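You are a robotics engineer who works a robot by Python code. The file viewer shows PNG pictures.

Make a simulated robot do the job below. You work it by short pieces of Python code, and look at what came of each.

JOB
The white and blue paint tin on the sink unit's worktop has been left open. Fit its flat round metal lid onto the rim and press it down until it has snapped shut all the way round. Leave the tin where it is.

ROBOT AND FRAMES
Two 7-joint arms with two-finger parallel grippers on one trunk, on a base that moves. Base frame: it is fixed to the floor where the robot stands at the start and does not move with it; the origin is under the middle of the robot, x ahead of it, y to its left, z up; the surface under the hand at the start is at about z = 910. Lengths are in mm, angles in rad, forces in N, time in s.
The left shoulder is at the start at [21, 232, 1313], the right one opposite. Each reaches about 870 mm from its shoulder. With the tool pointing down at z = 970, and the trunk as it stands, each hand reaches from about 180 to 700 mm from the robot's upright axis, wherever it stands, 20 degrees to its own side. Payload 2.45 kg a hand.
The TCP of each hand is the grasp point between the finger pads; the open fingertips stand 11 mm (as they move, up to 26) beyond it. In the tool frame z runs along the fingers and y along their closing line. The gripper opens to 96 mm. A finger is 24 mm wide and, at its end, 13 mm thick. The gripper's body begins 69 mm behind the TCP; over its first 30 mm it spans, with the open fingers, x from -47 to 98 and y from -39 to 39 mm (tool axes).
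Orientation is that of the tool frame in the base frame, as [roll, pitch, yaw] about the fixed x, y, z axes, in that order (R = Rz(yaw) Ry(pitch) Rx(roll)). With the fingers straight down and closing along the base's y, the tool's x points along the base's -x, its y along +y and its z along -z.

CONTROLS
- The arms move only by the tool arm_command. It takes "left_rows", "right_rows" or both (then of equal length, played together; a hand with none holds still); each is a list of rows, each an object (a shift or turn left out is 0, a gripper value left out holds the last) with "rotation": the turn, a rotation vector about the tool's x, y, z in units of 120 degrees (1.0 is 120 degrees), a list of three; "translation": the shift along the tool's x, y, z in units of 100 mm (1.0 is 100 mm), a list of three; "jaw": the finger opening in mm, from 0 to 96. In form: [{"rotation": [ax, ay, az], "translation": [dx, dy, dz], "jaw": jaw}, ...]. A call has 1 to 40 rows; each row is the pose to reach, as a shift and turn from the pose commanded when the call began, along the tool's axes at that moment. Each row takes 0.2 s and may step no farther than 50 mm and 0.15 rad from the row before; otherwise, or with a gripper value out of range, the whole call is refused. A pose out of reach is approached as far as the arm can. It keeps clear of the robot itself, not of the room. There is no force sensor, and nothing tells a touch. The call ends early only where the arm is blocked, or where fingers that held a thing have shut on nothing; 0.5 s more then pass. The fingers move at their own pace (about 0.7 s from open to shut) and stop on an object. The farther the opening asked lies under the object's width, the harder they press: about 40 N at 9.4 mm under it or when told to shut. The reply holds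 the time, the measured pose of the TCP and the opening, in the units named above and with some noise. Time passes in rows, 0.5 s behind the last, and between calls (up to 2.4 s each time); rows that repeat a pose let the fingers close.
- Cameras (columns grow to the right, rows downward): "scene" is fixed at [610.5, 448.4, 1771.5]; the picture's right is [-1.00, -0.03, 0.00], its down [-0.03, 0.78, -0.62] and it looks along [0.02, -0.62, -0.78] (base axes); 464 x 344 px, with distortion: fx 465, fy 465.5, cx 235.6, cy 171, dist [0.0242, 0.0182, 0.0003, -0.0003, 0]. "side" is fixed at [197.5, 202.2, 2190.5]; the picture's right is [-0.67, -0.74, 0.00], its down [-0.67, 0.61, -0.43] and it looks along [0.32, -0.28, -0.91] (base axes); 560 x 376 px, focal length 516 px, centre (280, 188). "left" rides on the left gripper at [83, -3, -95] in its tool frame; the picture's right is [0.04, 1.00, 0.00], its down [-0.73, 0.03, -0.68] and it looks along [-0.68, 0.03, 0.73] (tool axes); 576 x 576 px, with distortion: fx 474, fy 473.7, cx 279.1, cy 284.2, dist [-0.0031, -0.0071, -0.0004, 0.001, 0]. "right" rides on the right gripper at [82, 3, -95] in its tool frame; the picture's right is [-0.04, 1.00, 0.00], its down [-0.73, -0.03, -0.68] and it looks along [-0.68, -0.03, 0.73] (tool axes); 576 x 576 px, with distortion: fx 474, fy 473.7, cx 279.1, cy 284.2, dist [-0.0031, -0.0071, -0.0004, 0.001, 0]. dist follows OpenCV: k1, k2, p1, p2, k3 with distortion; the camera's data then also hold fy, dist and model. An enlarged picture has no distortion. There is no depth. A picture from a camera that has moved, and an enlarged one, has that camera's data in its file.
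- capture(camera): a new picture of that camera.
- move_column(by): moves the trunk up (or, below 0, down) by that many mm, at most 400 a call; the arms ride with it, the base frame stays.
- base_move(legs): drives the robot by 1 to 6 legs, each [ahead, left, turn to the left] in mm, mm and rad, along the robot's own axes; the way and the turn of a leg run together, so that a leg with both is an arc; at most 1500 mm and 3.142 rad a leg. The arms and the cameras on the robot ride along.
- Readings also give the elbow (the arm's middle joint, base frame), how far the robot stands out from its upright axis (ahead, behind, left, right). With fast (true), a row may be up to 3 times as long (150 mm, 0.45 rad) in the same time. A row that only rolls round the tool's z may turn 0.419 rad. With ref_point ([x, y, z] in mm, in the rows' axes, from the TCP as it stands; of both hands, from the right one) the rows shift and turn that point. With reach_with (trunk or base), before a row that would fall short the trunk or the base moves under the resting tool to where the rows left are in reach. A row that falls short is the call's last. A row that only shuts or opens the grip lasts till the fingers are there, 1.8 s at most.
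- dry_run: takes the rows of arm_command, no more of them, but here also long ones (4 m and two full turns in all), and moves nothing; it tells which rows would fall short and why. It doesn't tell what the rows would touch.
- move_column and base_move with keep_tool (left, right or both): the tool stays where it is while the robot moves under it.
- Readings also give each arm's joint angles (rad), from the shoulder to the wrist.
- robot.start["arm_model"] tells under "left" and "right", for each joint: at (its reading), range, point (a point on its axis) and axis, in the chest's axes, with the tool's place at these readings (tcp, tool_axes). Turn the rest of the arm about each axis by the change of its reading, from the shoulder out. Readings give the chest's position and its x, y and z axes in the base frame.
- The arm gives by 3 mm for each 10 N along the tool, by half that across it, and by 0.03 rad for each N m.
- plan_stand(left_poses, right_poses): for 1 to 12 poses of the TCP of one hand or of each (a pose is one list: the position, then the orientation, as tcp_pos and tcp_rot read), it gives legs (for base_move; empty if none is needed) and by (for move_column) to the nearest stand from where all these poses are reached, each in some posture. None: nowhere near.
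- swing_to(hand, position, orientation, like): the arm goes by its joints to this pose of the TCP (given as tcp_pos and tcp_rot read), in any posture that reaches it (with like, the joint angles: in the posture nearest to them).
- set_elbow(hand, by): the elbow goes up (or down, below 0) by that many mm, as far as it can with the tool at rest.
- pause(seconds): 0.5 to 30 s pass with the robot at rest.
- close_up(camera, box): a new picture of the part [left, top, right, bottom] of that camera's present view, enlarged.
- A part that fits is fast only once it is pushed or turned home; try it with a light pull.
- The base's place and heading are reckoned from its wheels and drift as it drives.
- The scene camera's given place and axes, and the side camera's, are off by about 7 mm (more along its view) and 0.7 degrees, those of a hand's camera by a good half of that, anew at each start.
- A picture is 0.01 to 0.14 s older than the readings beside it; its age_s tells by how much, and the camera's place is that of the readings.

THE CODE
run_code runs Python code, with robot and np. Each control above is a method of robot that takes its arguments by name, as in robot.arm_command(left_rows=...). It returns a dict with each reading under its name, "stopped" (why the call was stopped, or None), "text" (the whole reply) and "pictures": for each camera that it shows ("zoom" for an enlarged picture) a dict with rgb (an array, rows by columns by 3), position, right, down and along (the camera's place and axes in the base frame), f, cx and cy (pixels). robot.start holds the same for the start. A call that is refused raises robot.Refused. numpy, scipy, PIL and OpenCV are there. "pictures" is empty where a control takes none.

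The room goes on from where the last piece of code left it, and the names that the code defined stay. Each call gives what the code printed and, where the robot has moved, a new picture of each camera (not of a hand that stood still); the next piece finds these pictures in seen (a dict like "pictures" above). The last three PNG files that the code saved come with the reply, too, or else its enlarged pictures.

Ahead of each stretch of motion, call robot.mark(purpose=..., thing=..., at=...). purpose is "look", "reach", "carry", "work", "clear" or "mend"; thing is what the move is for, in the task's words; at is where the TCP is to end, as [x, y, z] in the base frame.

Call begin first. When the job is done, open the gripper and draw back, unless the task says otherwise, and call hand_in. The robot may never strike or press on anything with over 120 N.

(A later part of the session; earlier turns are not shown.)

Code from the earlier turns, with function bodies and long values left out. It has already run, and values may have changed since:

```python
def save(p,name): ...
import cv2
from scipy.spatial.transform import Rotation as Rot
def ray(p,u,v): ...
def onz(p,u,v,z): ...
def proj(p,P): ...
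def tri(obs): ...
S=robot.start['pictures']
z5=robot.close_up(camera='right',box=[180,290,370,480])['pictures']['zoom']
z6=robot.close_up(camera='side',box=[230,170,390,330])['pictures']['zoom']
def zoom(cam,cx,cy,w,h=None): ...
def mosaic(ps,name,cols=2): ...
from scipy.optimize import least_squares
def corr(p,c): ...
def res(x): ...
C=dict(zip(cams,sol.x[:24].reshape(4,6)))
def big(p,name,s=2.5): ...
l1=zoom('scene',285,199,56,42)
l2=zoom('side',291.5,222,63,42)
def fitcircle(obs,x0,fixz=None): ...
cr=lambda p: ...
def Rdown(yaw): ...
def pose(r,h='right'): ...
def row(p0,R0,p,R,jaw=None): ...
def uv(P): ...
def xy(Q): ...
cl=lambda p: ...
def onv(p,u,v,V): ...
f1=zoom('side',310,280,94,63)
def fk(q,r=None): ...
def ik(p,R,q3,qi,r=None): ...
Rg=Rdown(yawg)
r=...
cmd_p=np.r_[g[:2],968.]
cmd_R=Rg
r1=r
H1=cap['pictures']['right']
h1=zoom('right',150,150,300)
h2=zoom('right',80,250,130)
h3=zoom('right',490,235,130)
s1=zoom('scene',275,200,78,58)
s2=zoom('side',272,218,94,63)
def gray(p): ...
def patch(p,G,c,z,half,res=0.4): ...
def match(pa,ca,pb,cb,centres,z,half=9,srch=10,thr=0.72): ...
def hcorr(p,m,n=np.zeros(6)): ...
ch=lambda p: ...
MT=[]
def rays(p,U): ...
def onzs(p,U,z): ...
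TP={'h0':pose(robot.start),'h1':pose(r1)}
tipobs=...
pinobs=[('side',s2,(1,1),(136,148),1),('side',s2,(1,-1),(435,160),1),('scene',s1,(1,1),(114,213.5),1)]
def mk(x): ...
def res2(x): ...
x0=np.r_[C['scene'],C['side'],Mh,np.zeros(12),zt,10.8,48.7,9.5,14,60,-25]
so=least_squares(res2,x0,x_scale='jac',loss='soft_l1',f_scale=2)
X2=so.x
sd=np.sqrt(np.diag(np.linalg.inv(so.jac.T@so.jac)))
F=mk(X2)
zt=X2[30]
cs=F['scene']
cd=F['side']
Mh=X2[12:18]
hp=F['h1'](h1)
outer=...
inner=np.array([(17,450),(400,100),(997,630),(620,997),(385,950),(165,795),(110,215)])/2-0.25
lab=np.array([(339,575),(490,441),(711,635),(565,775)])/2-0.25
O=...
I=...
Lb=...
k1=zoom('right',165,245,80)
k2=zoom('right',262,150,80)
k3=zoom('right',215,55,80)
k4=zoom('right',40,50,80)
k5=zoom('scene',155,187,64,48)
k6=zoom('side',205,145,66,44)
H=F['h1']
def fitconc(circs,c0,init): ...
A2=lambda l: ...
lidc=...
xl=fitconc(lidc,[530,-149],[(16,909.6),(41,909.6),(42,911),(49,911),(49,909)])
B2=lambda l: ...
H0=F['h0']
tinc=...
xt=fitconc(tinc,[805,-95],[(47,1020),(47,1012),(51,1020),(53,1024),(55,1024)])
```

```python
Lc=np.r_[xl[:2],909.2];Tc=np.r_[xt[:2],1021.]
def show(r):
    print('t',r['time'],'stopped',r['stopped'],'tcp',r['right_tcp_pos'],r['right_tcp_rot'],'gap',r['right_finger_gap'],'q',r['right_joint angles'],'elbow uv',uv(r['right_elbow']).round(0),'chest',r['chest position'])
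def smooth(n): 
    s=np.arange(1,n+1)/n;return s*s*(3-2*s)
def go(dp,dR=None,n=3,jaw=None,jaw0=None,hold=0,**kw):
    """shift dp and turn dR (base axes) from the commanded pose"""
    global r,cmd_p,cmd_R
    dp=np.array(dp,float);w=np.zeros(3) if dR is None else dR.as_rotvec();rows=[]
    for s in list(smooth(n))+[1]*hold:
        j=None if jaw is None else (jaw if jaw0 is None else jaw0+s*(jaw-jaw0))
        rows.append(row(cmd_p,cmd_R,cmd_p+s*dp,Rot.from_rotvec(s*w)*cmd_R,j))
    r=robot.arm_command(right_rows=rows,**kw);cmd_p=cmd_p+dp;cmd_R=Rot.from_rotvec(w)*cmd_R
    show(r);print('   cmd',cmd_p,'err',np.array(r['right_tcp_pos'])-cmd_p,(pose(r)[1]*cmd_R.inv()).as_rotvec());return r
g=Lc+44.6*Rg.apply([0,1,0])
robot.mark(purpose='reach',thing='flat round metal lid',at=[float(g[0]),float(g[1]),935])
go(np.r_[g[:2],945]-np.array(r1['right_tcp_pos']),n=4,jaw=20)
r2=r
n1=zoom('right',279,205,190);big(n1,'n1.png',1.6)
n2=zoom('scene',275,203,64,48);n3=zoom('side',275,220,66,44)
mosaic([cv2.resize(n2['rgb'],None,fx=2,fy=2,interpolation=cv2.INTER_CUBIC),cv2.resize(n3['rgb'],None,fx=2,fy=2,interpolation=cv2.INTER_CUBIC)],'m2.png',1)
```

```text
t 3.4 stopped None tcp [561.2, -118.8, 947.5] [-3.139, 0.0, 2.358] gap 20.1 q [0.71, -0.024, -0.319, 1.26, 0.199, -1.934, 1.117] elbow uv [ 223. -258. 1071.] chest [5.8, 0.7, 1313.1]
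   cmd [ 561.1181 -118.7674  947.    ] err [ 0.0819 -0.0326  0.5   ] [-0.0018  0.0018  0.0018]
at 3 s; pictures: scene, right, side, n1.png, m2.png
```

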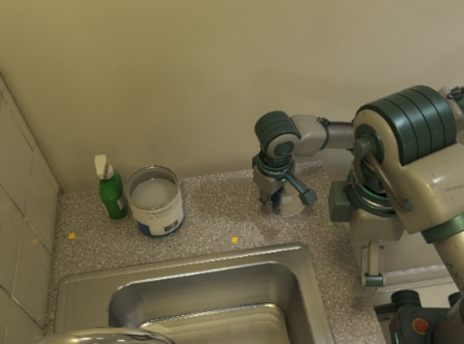

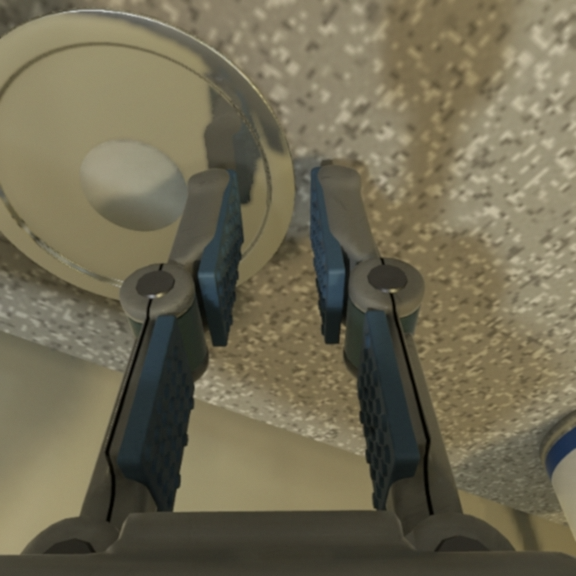

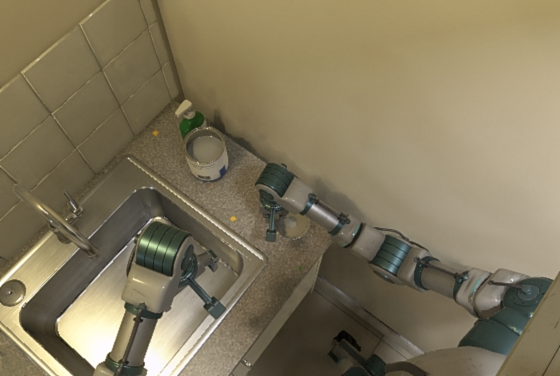

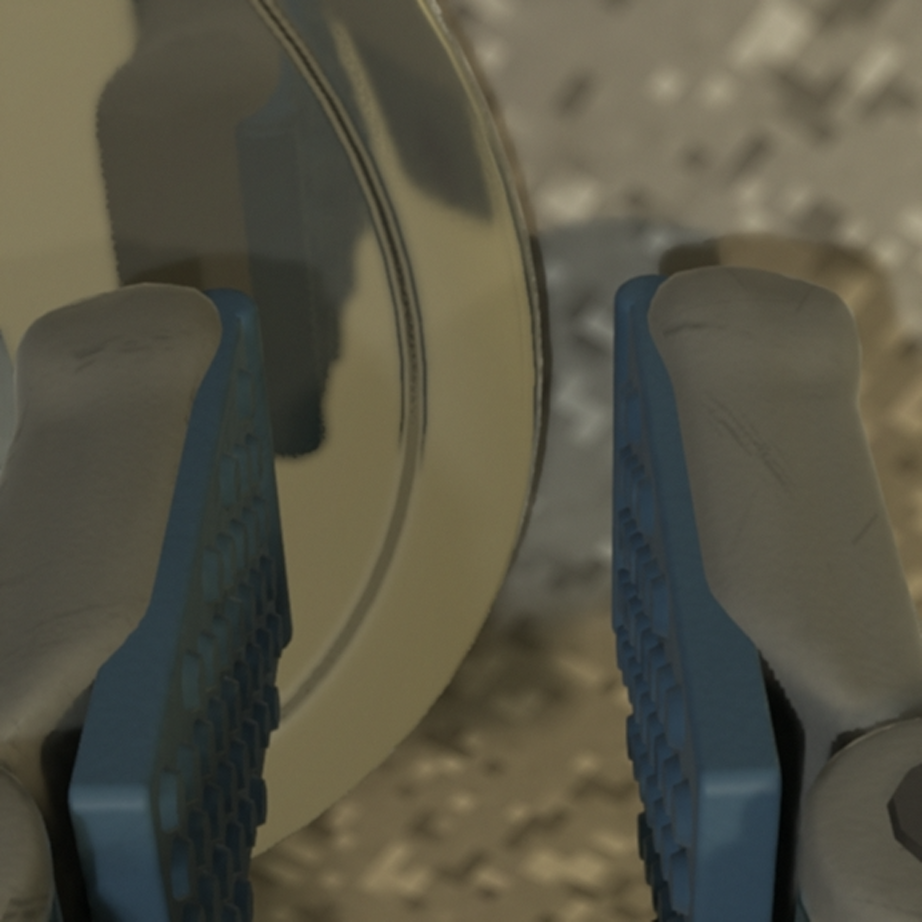

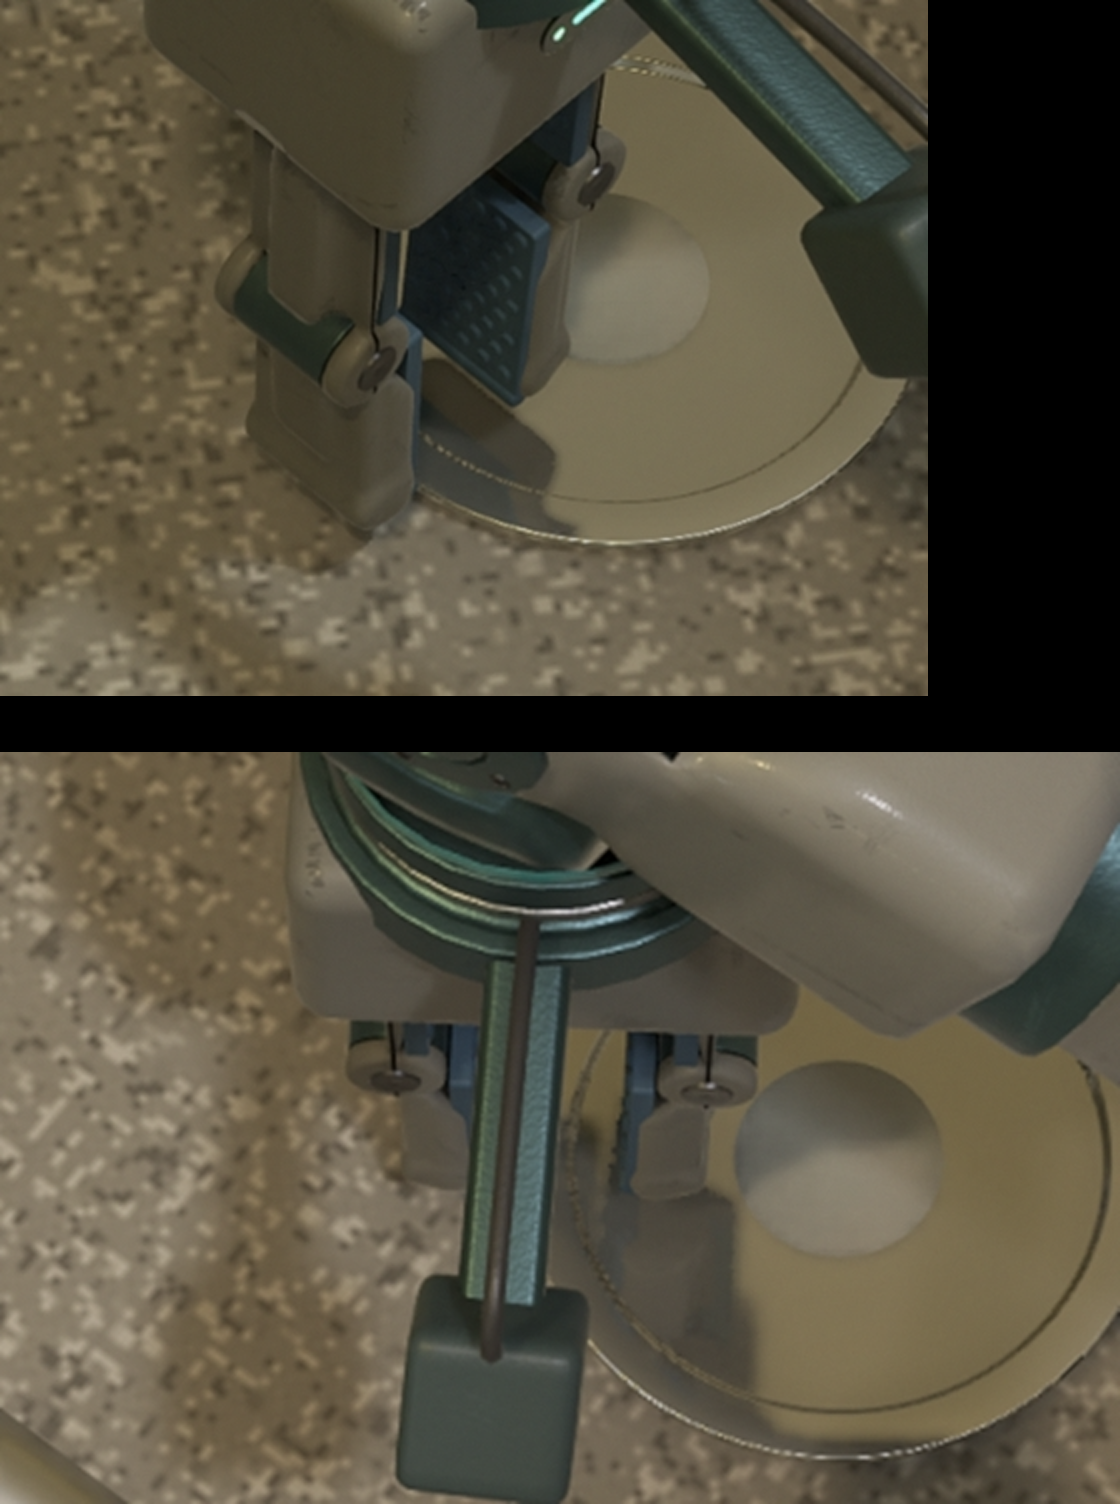

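```python
ch=lambda p:hcorr(p,Mh)
p,R=pose(r2)
def intool(pic,u,v,xs,rr):
    p,R=pose(rr);o,d=ray(pic,u,v);o=R.inv().apply(o-p);d=R.inv().apply(d);return o+d*(xs-o[0])/d[0]
for (u,v,xs) in[(233,316,11.2),(640,302,11.2),(268,632,-11.2)]:print(intool(ch(n1),u/1.6,v/1.6,xs,r2))
print('mirror',intool(ch(n1),303/1.6,434/1.6,-11.2,r2))
print('scene',intool(cs(n2),516/2,398/2,11.2,r2))
print('pins',intool(ch(seen['right']),154.5,284,12.6,r2),intool(ch(seen['right']),387.5,278,12.6,r2))
print('lid in tool',R.inv().apply(Lc-p))
for u,v,z in[(405,380,909.2),(422,380,911.1),(540,380,911.1),(550,380,910)]:print(R.inv().apply(onz(ch(n1),u/1.6,v/1.6,z)-p))
```

```text
[ 11.2    -12.5327  27.4093]
[11.2    10.4227 27.5546]
[-11.2    -12.6358  27.4143]
mirror [-11.2    -11.6024  50.1544]
scene [ 11.2    -11.6936  26.8211]
pins [ 12.6    -24.7948 -17.5428] [ 12.6     22.1662 -17.5263]
lid in tool [  0.5843 -43.7139  38.4135]
[ 0.0987 -3.6004 38.3095]
[ 1.2179 -2.4471 36.4065]
[ 0.9737  4.8842 36.3875]
[ 0.2821  5.5289 37.4858]
at 3 s; pictures: none, as the robot has not moved
```

```python
go(Rg.apply([0.3,1.2,0])+[0,0,-11],n=4)
r3=r
n1=zoom('right',279,205,190);big(n1,'n1.png',1.6)
n2=zoom('scene',275,203,64,48);n3=zoom('side',275,220,66,44)
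def two(a,b,name):mosaic([cv2.resize(a['rgb'],None,fx=2,fy=2,interpolation=cv2.INTER_CUBIC),cv2.resize(b['rgb'],None,fx=2,fy=2,interpolation=cv2.INTER_CUBIC)],name,1)
two(n2,n3,'m2.png')
```

```text
t 4.3 stopped None tcp [561.1, -117.6, 940.1] [-3.139, 0.002, 2.358] gap 20.1 q [0.703, -0.026, -0.321, 1.243, 0.194, -1.913, 1.115] elbow uv [ 220. -259. 1071.] chest [5.6, 1.6, 1312.1]
   cmd [ 561.7545 -117.7068  936.    ] err [-0.6545  0.1068  4.1   ] [-0.0032  0.0004  0.0018]
at 4 s; pictures: scene, right, side, n1.png, m2.png
```

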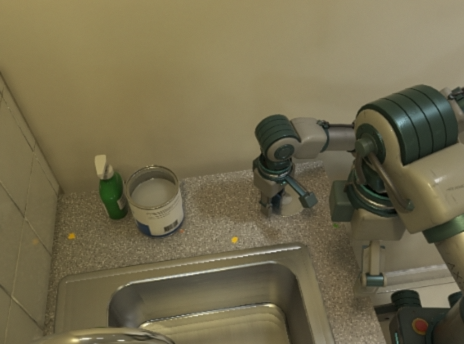

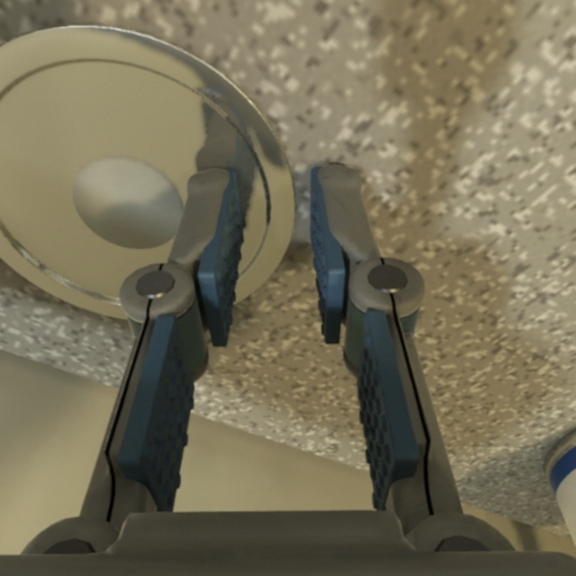

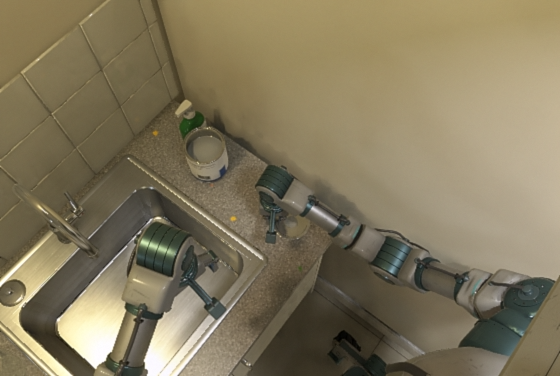

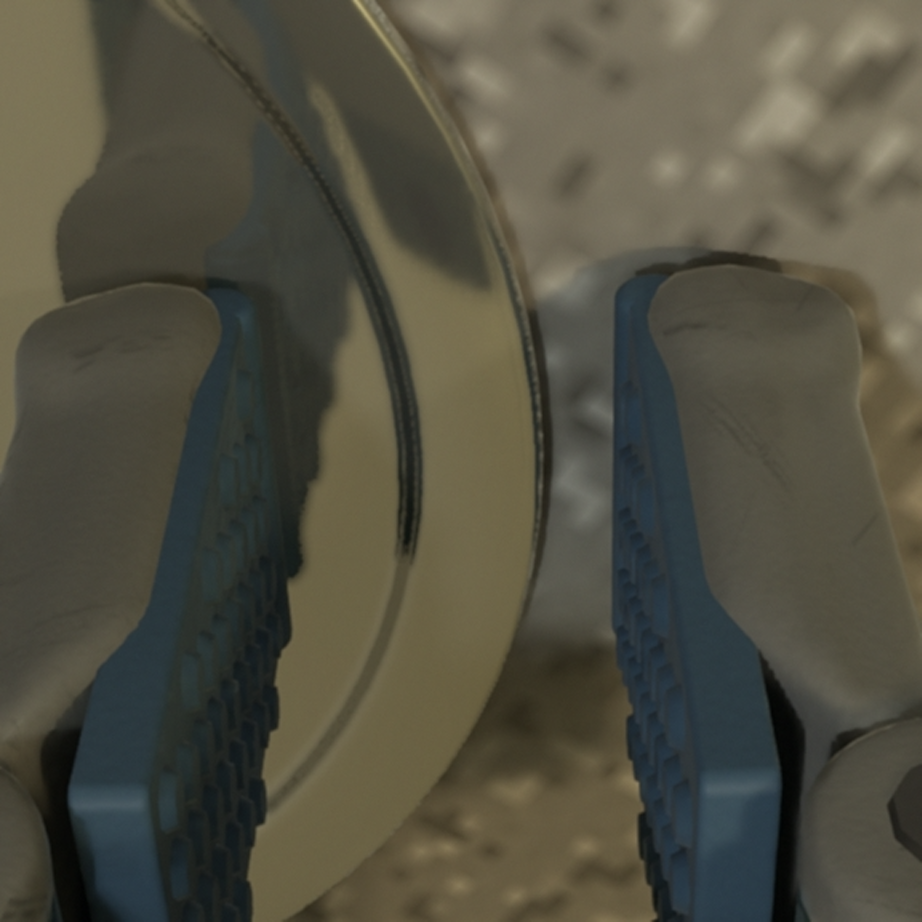

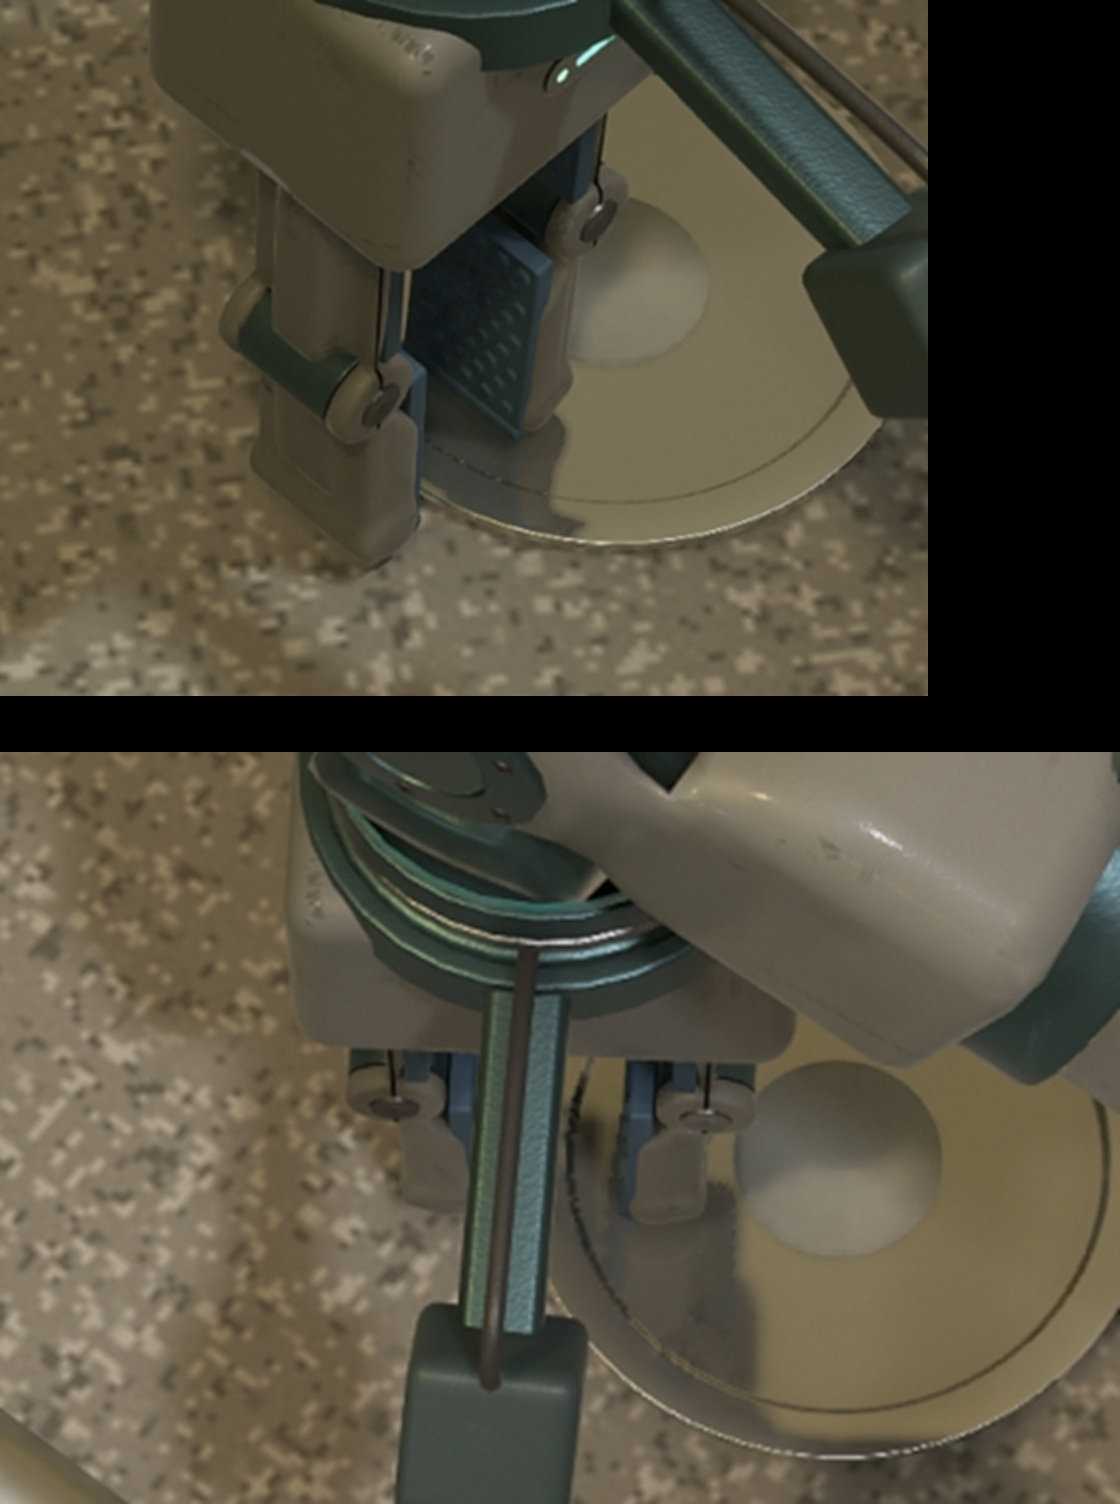

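```python
print(r3['text'])
n4=zoom('right',225,210,96);n5=zoom('right',330,190,96)
print(n4['position'],n1['position'],seen['right']['position'])
mosaic([n4,n5],'m1.png')
print('mirror',intool(ch(n1),283/1.6,557/1.6,-11.2,r3))
n6=zoom('scene',272,207,32,24);big(n6,'n6.png',2)
```

```text
time: 4.3
left_tcp_pos: [477.1, 167.1, 1261.7]
left_tcp_rot: [-3.14, -0.003, -3.141]
left_finger_gap: 96.1
left_joint angles: [1.67, 0.635, -1.237, 1.696, 1.702, -1.944, 1.098]
left_elbow: [312.9, 413.8, 1350.4]
right_tcp_pos: [561.1, -117.6, 940.1]
right_tcp_rot: [-3.139, 0.002, 2.358]
right_finger_gap: 20.1
right_joint angles: [0.703, -0.026, -0.321, 1.243, 0.194, -1.913, 1.115]
right_elbow: [261.2, -217.2, 1070.7]
right joints allow a turn about the tool's z of: [2.269, -4.538]
trunk travel left (down, up): [-480.0, 87.0]
robot x, y, heading: [-1.9, -1.5, -0.001]
stands out: [609.0, 312.0, 491.0, 289.0]
chest position: [5.6, 1.6, 1312.1]
chest axes: [[1.0, 0.0, -0.0068], [0.0, 1.0, -0.0011], [0.0068, 0.0011, 1.0]]
[ 505.8  -56.5 1034.4] [ 505.8  -56.5 1034.4] [ 505.8  -56.5 1034.4]
mirror [-11.2    -11.4131  35.3548]
at 4 s; pictures: m1.png, n6.png
```

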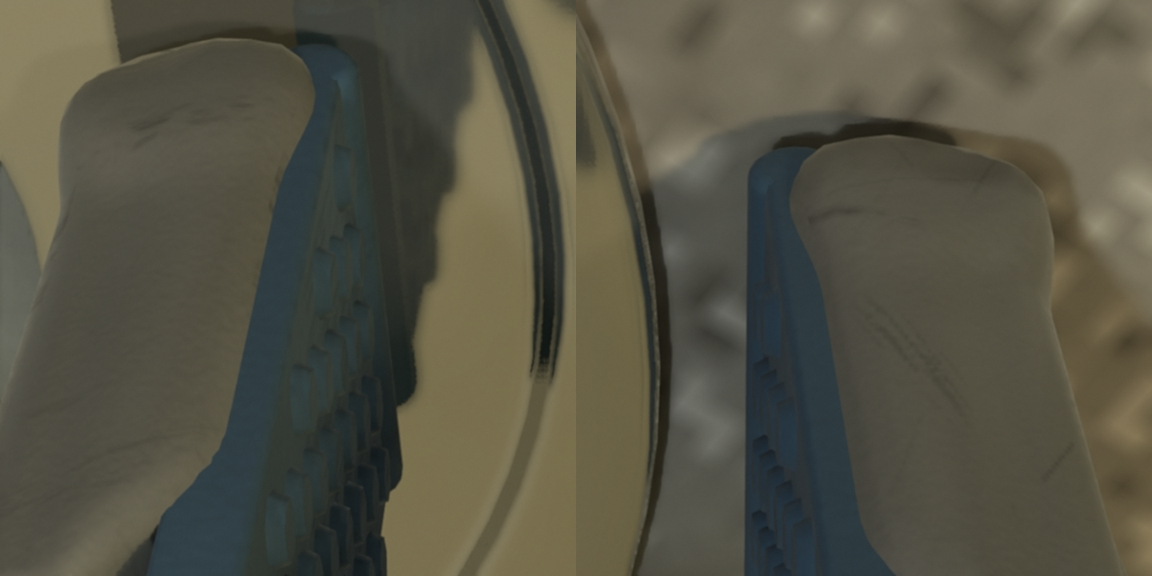

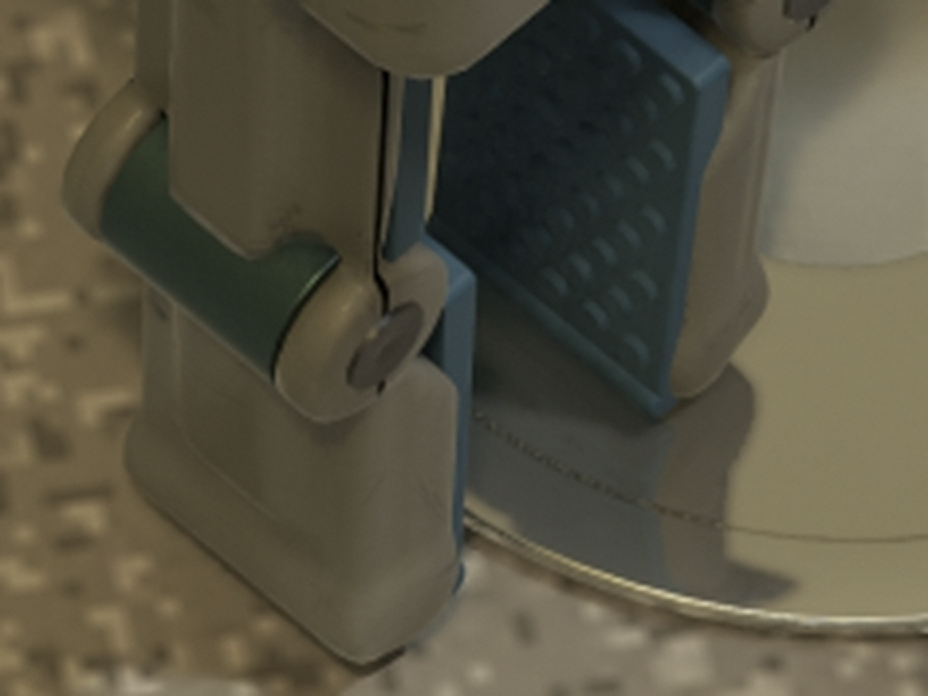

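```python
qn=np.array(r3['right_joint angles'])
off=np.array(r2['right_tcp_pos'])-fk(np.array(r2['right_joint angles']),r2)[0];print(off)
for yaw in(-45,-60,-80):
    R=Rdown(np.radians(yaw))
    for o_,z in((33,926),(26.5,919)):
        P=Lc+o_*R.apply([1,0,0]);P[2]=z
        q,e=ik(P,R,-0.32,qn,r2);print(yaw,P.round(1),q.round(3),uv(fk(q,r2)[2][3]).round(0))
print('lift')
for P in([520,-130,945],[550,-130,980],[590,-130,1030],[610,-130,1060],[630,-130,1060]):
    q,e=ik(np.array(P,float),Rdown(-0.3),-0.32,qn,r2);print(P,q.round(3),uv(fk(q,r2)[2][3]).round(0))
print('tin, robot frame after the drive')
for ub in(110,125):
  for P in([748-ub,-233,1060],[748-ub,-233,1036],[775-ub,-233,1060],[775-ub,-233,1025]):
    for q3 in(-0.32,-0.6):
        q,e=ik(np.array(P,float),Rdown(0),q3,qn,r2);print(ub,P,q.round(3),round(e,1),(fk(q,r2)[2][3]).round(0))
```

```text
[ 4.3246  1.7287 -4.5464]
-45 [ 506.5 -126.1  926. ] [ 0.533  0.008 -0.32   1.5    0.183 -1.999  1.137] [ 176. -261. 1033.]
-45 [ 511.1 -130.7  919. ] [ 0.538  0.018 -0.32   1.472  0.191 -1.973  1.13 ] [ 177. -264. 1034.]
-60 [ 513.4 -120.8  926. ] [ 0.552 -0.007 -0.32   1.464  0.174 -1.986  1.397] [ 182. -256. 1037.]
-60 [ 516.6 -126.5  919. ] [ 0.554  0.006 -0.32   1.442  0.184 -1.962  1.391] [ 182. -261. 1037.]
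-80 [ 524.1 -116.9  926. ] [ 0.584 -0.019 -0.32   1.408  0.171 -1.964  1.743] [ 191. -254. 1043.]
-80 [ 525.3 -123.3  919. ] [ 0.579 -0.004 -0.32   1.397  0.181 -1.945  1.737] [ 189. -259. 1042.]
lift
[520, -130, 945] [ 0.59   0.016 -0.32   1.472  0.21  -2.023  0.654] [ 191. -266. 1044.]
[550, -130, 980] [ 0.715  0.01  -0.32   1.371  0.241 -2.044  0.651] [ 223. -269. 1073.]
[590, -130, 1030] [ 0.895 -0.005 -0.32   1.198  0.276 -2.049  0.638] [ 262. -271. 1121.]
[610, -130, 1060] [ 1.    -0.015 -0.32   1.089  0.292 -2.045  0.627] [ 281. -271. 1152.]
[630, -130, 1060] [ 1.07  -0.03  -0.32   0.942  0.288 -1.973  0.6  ] [ 292. -268. 1174.]
tin, robot frame after the drive
110 [638, -233, 1060] [ 1.076  0.155 -0.32   0.945  0.384 -1.961  0.175] 0.0 [ 333. -277. 1177.]
110 [638, -233, 1060] [ 1.134  0.271 -0.6    0.945  0.691 -1.889  0.303] 0.0 [ 334. -308. 1194.]
110 [638, -233, 1036] [ 1.045  0.152 -0.32   0.927  0.374 -1.914  0.168] 0.0 [ 328. -275. 1167.]
110 [638, -233, 1036] [ 1.102  0.266 -0.6    0.927  0.675 -1.845  0.293] 0.0 [ 330. -307. 1184.]
110 [665, -233, 1060] [ 1.197  0.109 -0.32   0.681  0.35  -1.838  0.117] 0.0 [ 349. -261. 1215.]
110 [665, -233, 1060] [ 1.239  0.192 -0.6    0.681  0.643 -1.79   0.207] 0.0 [ 349. -282. 1226.]
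110 [665, -233, 1025] [ 1.162  0.102 -0.32   0.639  0.34  -1.763  0.107] 0.0 [ 345. -259. 1204.]
110 [665, -233, 1025] [ 1.201  0.18  -0.6    0.639  0.626 -1.72   0.191] 0.0 [ 346. -278. 1213.]
125 [623, -233, 1060] [ 1.023  0.176 -0.32   1.058  0.404 -2.012  0.205] 0.0 [ 324. -284. 1161.]
125 [623, -233, 1060] [ 1.09   0.307 -0.6    1.059  0.717 -1.928  0.35 ] 0.0 [ 326. -320. 1182.]
125 [623, -233, 1036] [ 0.99   0.173 -0.32   1.043  0.392 -1.966  0.197] 0.0 [ 319. -283. 1151.]
125 [623, -233, 1036] [ 1.056  0.302 -0.6    1.043  0.699 -1.885  0.338] 0.0 [ 321. -319. 1171.]
125 [650, -233, 1060] [ 1.124  0.136 -0.32   0.84   0.368 -1.912  0.151] 0.0 [ 340. -270. 1192.]
125 [650, -233, 1060] [ 1.175  0.239 -0.6    0.84   0.669 -1.851  0.264] 0.0 [ 341. -298. 1207.]
125 [650, -233, 1025] [ 1.083  0.131 -0.32   0.808  0.356 -1.842  0.141] 0.0 [ 334. -268. 1179.]
125 [650, -233, 1025] [ 1.133  0.23  -0.6    0.808  0.649 -1.785  0.248] 0.0 [ 336. -294. 1193.]
at 4 s; pictures: none, as the robot has not moved
```

```python
def path(pts,**kw):
    """pts: list of (position, Rotation, jaw) in the base frame"""
    global r,cmd_p,cmd_R
    rows=[row(cmd_p,cmd_R,P,R,j) for P,R,j in pts]
    r=robot.arm_command(right_rows=rows,**kw);cmd_p=np.array(pts[-1][0],float);cmd_R=pts[-1][1]
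    show(r);print('   cmd',cmd_p,'err',np.array(r['right_tcp_pos'])-cmd_p,(pose(r)[1]*cmd_R.inv()).as_rotvec());return r
yawg=np.radians(-60);Rg=Rdown(yawg)
P1=Lc+31*Rg.apply([1,0,0])+0.6*Rg.apply([0,1,0]);P1[2]=927
G=Lc+26.5*Rg.apply([1,0,0]);G[2]=920
robot.mark(purpose='reach',thing='flat round metal lid',at=[float(a) for a in G])
ss=[0,0.03,0.18,0.43,0.68,0.87,0.97,1];zz=[944,949,950,948,944,938,931,927]
path([(np.r_[(cmd_p+s*(P1-cmd_p))[:2],z],Rdown(np.radians(-45-15*s)),20 if i==0 else 96) for i,(s,z) in enumerate(zip(ss,zz))])
r4=r
n1=zoom('right',279,250,460);big(n1,'n1.png',2)
n2=zoom('scene',287,200,72,54);n3=zoom('side',290,222,84,56)
two(n2,n3,'m2.png')
```

```text
t 6.3 stopped None tcp [515.9, -123.2, 927.4] [3.14, -0.001, 2.094] gap 95.7 q [0.545, -0.044, -0.269, 1.464, 0.112, -1.99, 1.347] elbow uv [ 184. -246. 1035.] chest [5.2, 2.2, 1311.6]
   cmd [ 514.8809 -122.2774  927.    ] err [ 1.0191 -0.9226  0.4   ] [ 0.0017 -0.0009 -0.0004]
at 6 s; pictures: scene, right, side, n1.png, m2.png
```

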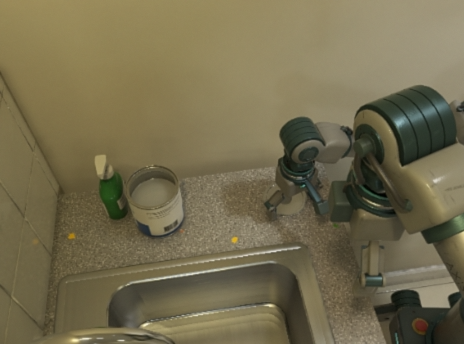

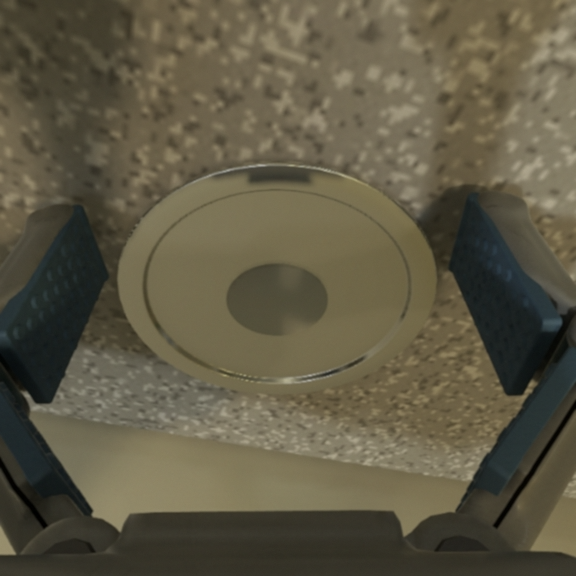

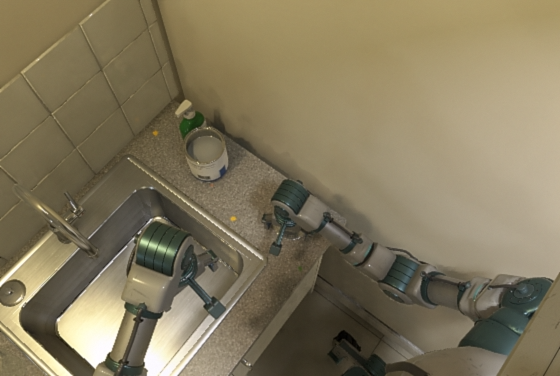

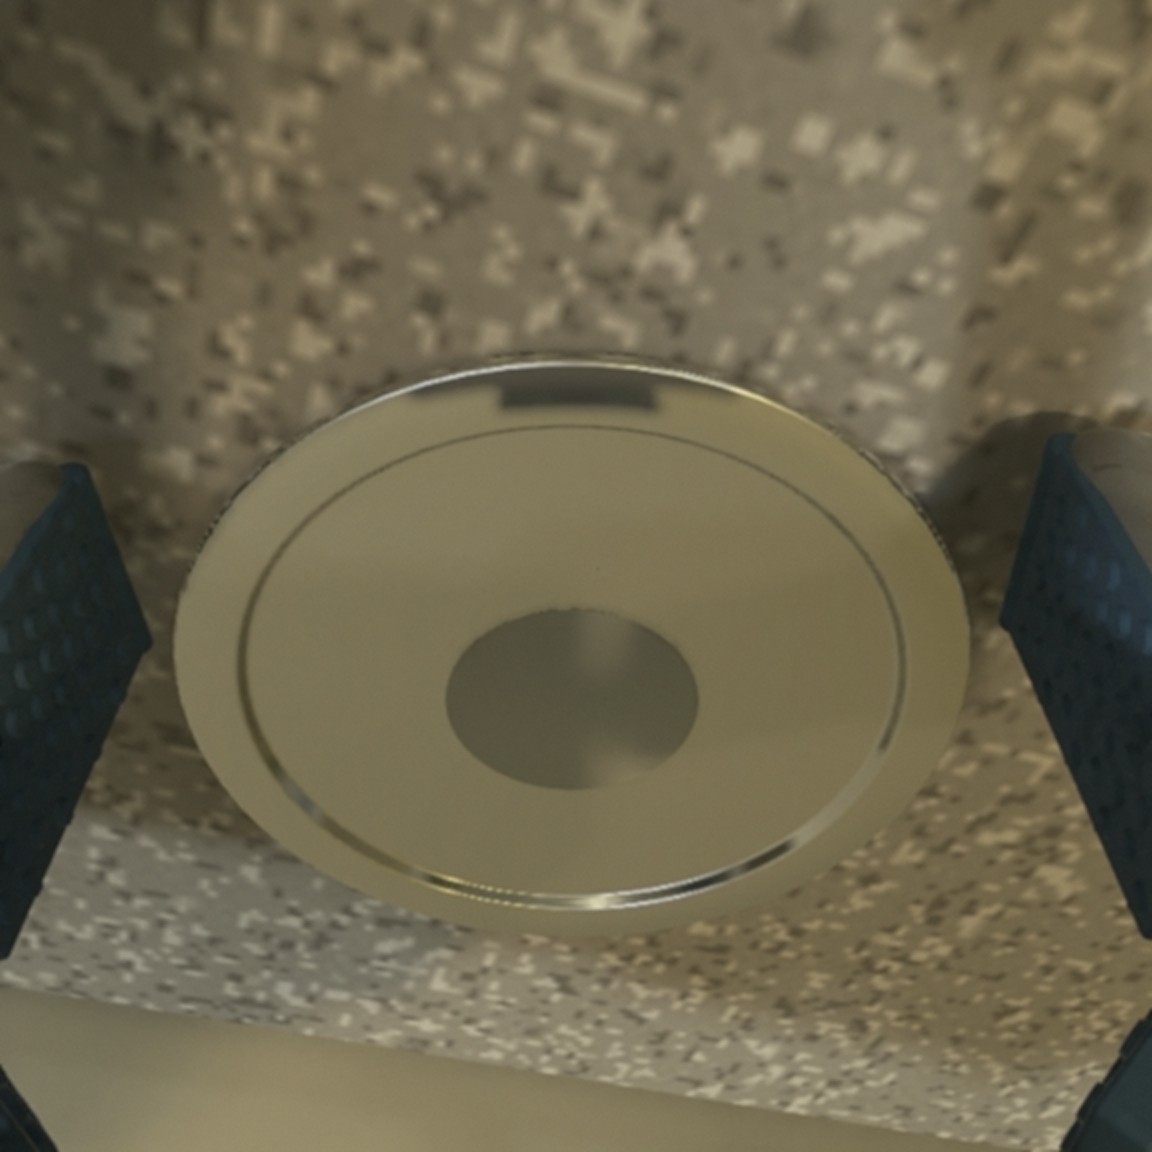

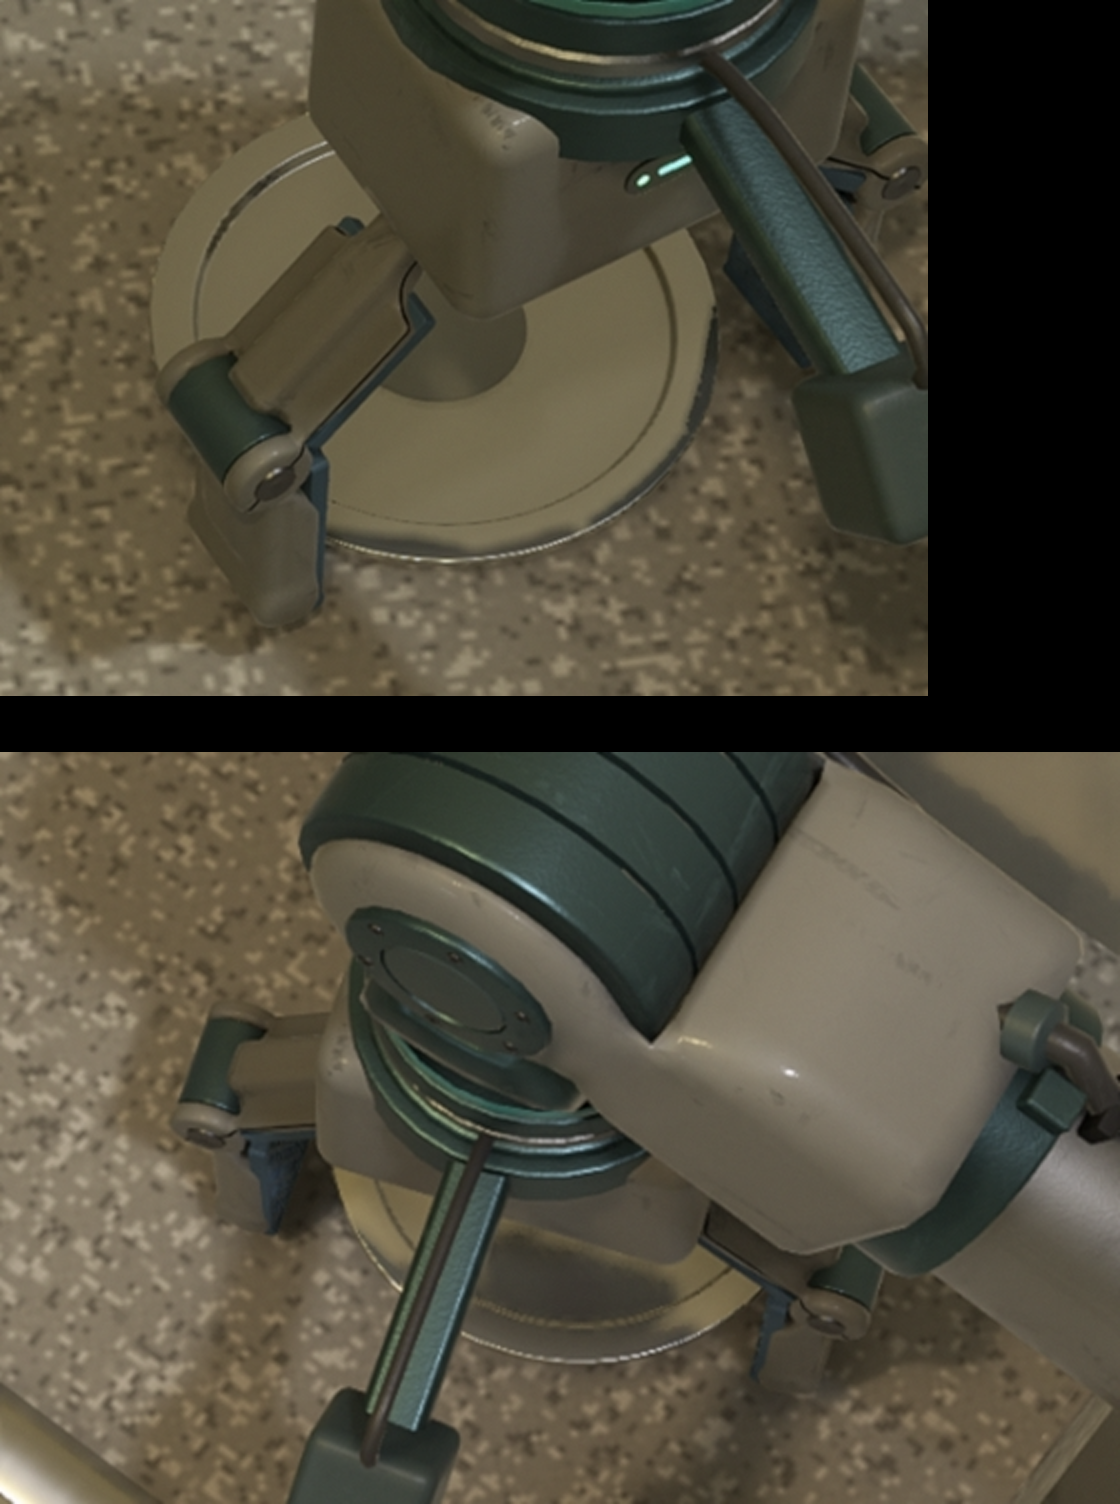

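```python
def toolcam(pic,rr):
    p,R=pose(rr);q=dict(ch(pic));q['position']=R.inv().apply(q['position']-p)
    for k in('right','down','along'):q[k]=R.inv().apply(q[k])
    return q
TC=[toolcam(a,b) for a,b in((S['right'],robot.start),(H1,r1),(n4,r3),(n1,r4))]
for t in TC:print(t['position'],t['along'])
def tc(pic):
    q=dict(pic)
    for k in('position','right','down','along'):q[k]=TC[1][k]
    return q
def onx(p,u,v,xs):
    o,d=ray(p,u,v);return o+d*(xs-o[0])/d[0]
o1=zoom('right',115,270,96);o2=zoom('right',440,265,96);o3=zoom('right',278,190,96);o4=zoom('right',280,365,96)
mosaic([o1,o2,o3,o4],'m1.png')
p,R=pose(r4)
print('lid by map',R.inv().apply(np.r_[Lc[:2],911.1]-p))
for z in(15.3,16.3,17.3):
  print('welltop',fitcircle([(tc(n1),A2([(236,662),(907,660),(572,424),(575,911)]))],[-30,0,z,42],z),
 'outer',fitcircle([(tc(n1),A2([(174,648),(971,645),(572,362),(575,938)]))],[-30,0,z,49],z))
print('lips',onx(tc(h2),391,408,-11.2),onx(tc(h3),128,435,-11.2),onx(tc(h2),275,115,11.2),onx(tc(h3),219,127,11.2))
```

```text
[ 76.4775   3.1853 -89.7267] [-0.6789 -0.0256  0.7337]
[ 75.9869   4.4768 -90.6298] [-0.6768 -0.028   0.7356]
[ 76.709    3.6144 -88.1486] [-0.678  -0.0249  0.7346]
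[ 76.5754   4.4949 -89.7852] [-0.6781 -0.0268  0.7345]
lid by map [-29.7082  -1.0354  16.2687]
welltop (array([-30.4571,  -0.6679,  15.3   ,  42.0522]), np.float64(0.15854993254149544)) outer (array([-30.4375,  -0.5528,  15.3   ,  49.3145]), np.float64(0.03642902480756308))
welltop (array([-31.4619,  -0.7164,  16.3   ,  42.4492]), np.float64(0.16004667724716504)) outer (array([-31.4422,  -0.6003,  16.3   ,  49.78  ]), np.float64(0.03677292246263522))
welltop (array([-32.4668,  -0.765 ,  17.3   ,  42.8462]), np.float64(0.1615434219528222)) outer (array([-32.4469,  -0.6477,  17.3   ,  50.2456]), np.float64(0.03711682011771601))
lips [-11.2    -48.9198   9.0073] [-11.2     49.1349   8.729 ] [ 11.2    -48.9969   8.9474] [11.2    49.4325  8.7454]
at 6 s; pictures: m1.png
```

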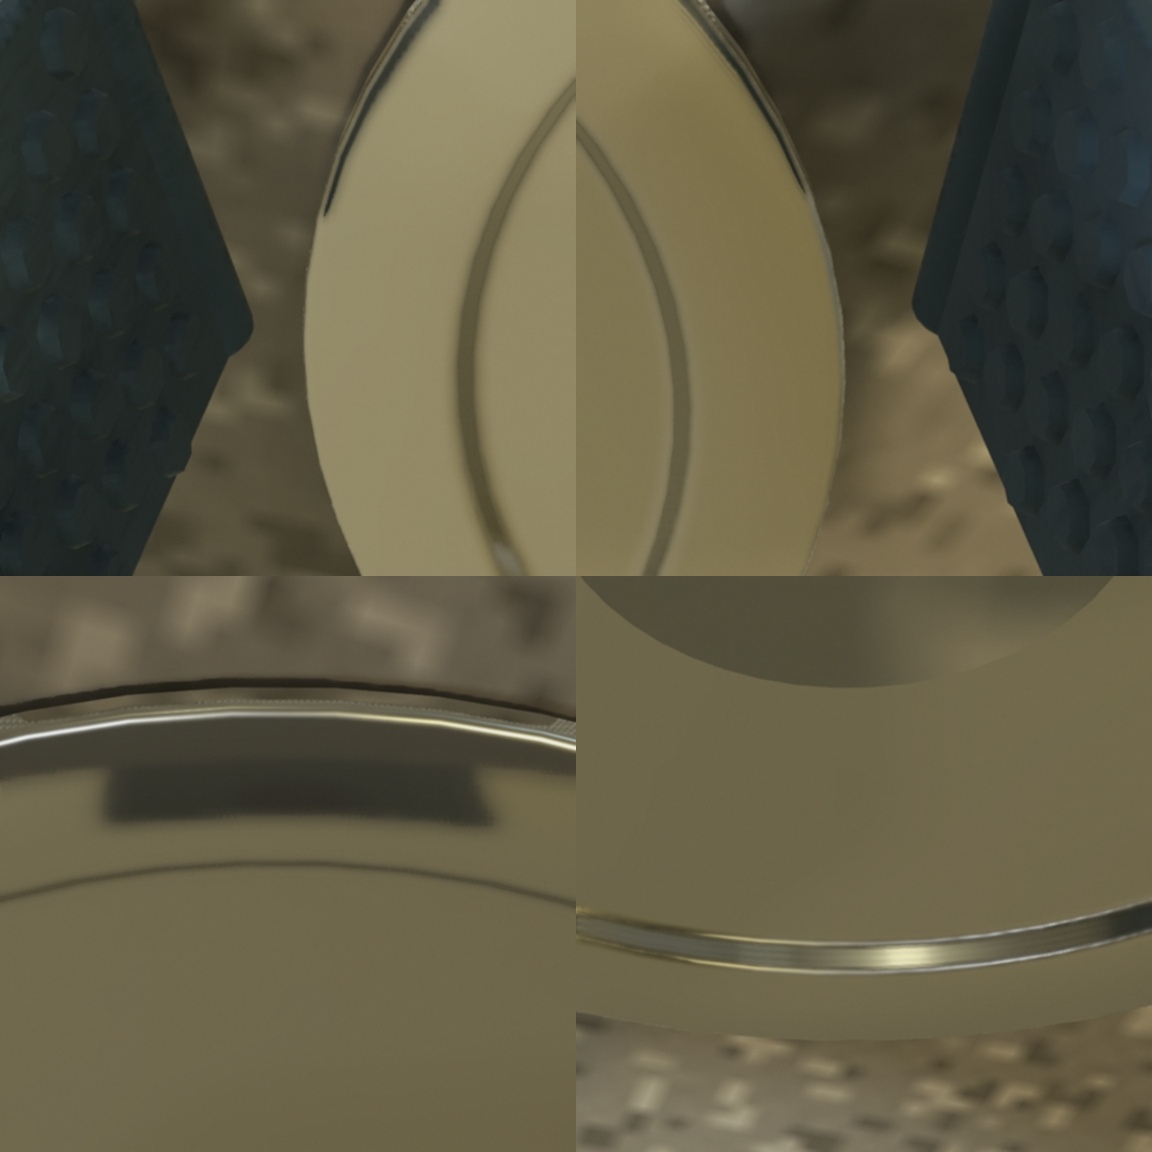

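```python
d=cmd_R.apply
path([(cmd_p+d(v),cmd_R,96) for v in([-0.3,-0.3,2.5],[-1.2,-0.7,6],[-3,-0.7,7.4],[-4,-0.7,7.6])])
r5=r
o1=zoom('right',115,275,96);o2=zoom('right',440,270,96);o3=zoom('right',278,190,96);o4=zoom('right',280,385,96)
mosaic([o1,o2,o3,o4],'m1.png');print(o1['position'],n1['position'])
n1=zoom('right',279,250,460);big(n1,'n1.png',2)
```

```text
t 7.3 stopped None tcp [516.0, -125.3, 924.2] [3.135, 0.001, 2.094] gap 96.7 q [0.541, -0.038, -0.267, 1.452, 0.113, -1.974, 1.34] elbow uv [ 181. -246. 1033.] chest [6.0, 2.5, 1312.4]
   cmd [ 516.2747 -126.0915  919.4   ] err [-0.2747  0.7915  4.8   ] [ 0.0024 -0.0062 -0.0004]
[ 478.3  -52.5 1017.8] [ 479.1  -49.9 1023.6]
at 7 s; pictures: scene, right, side, m1.png, n1.png
```

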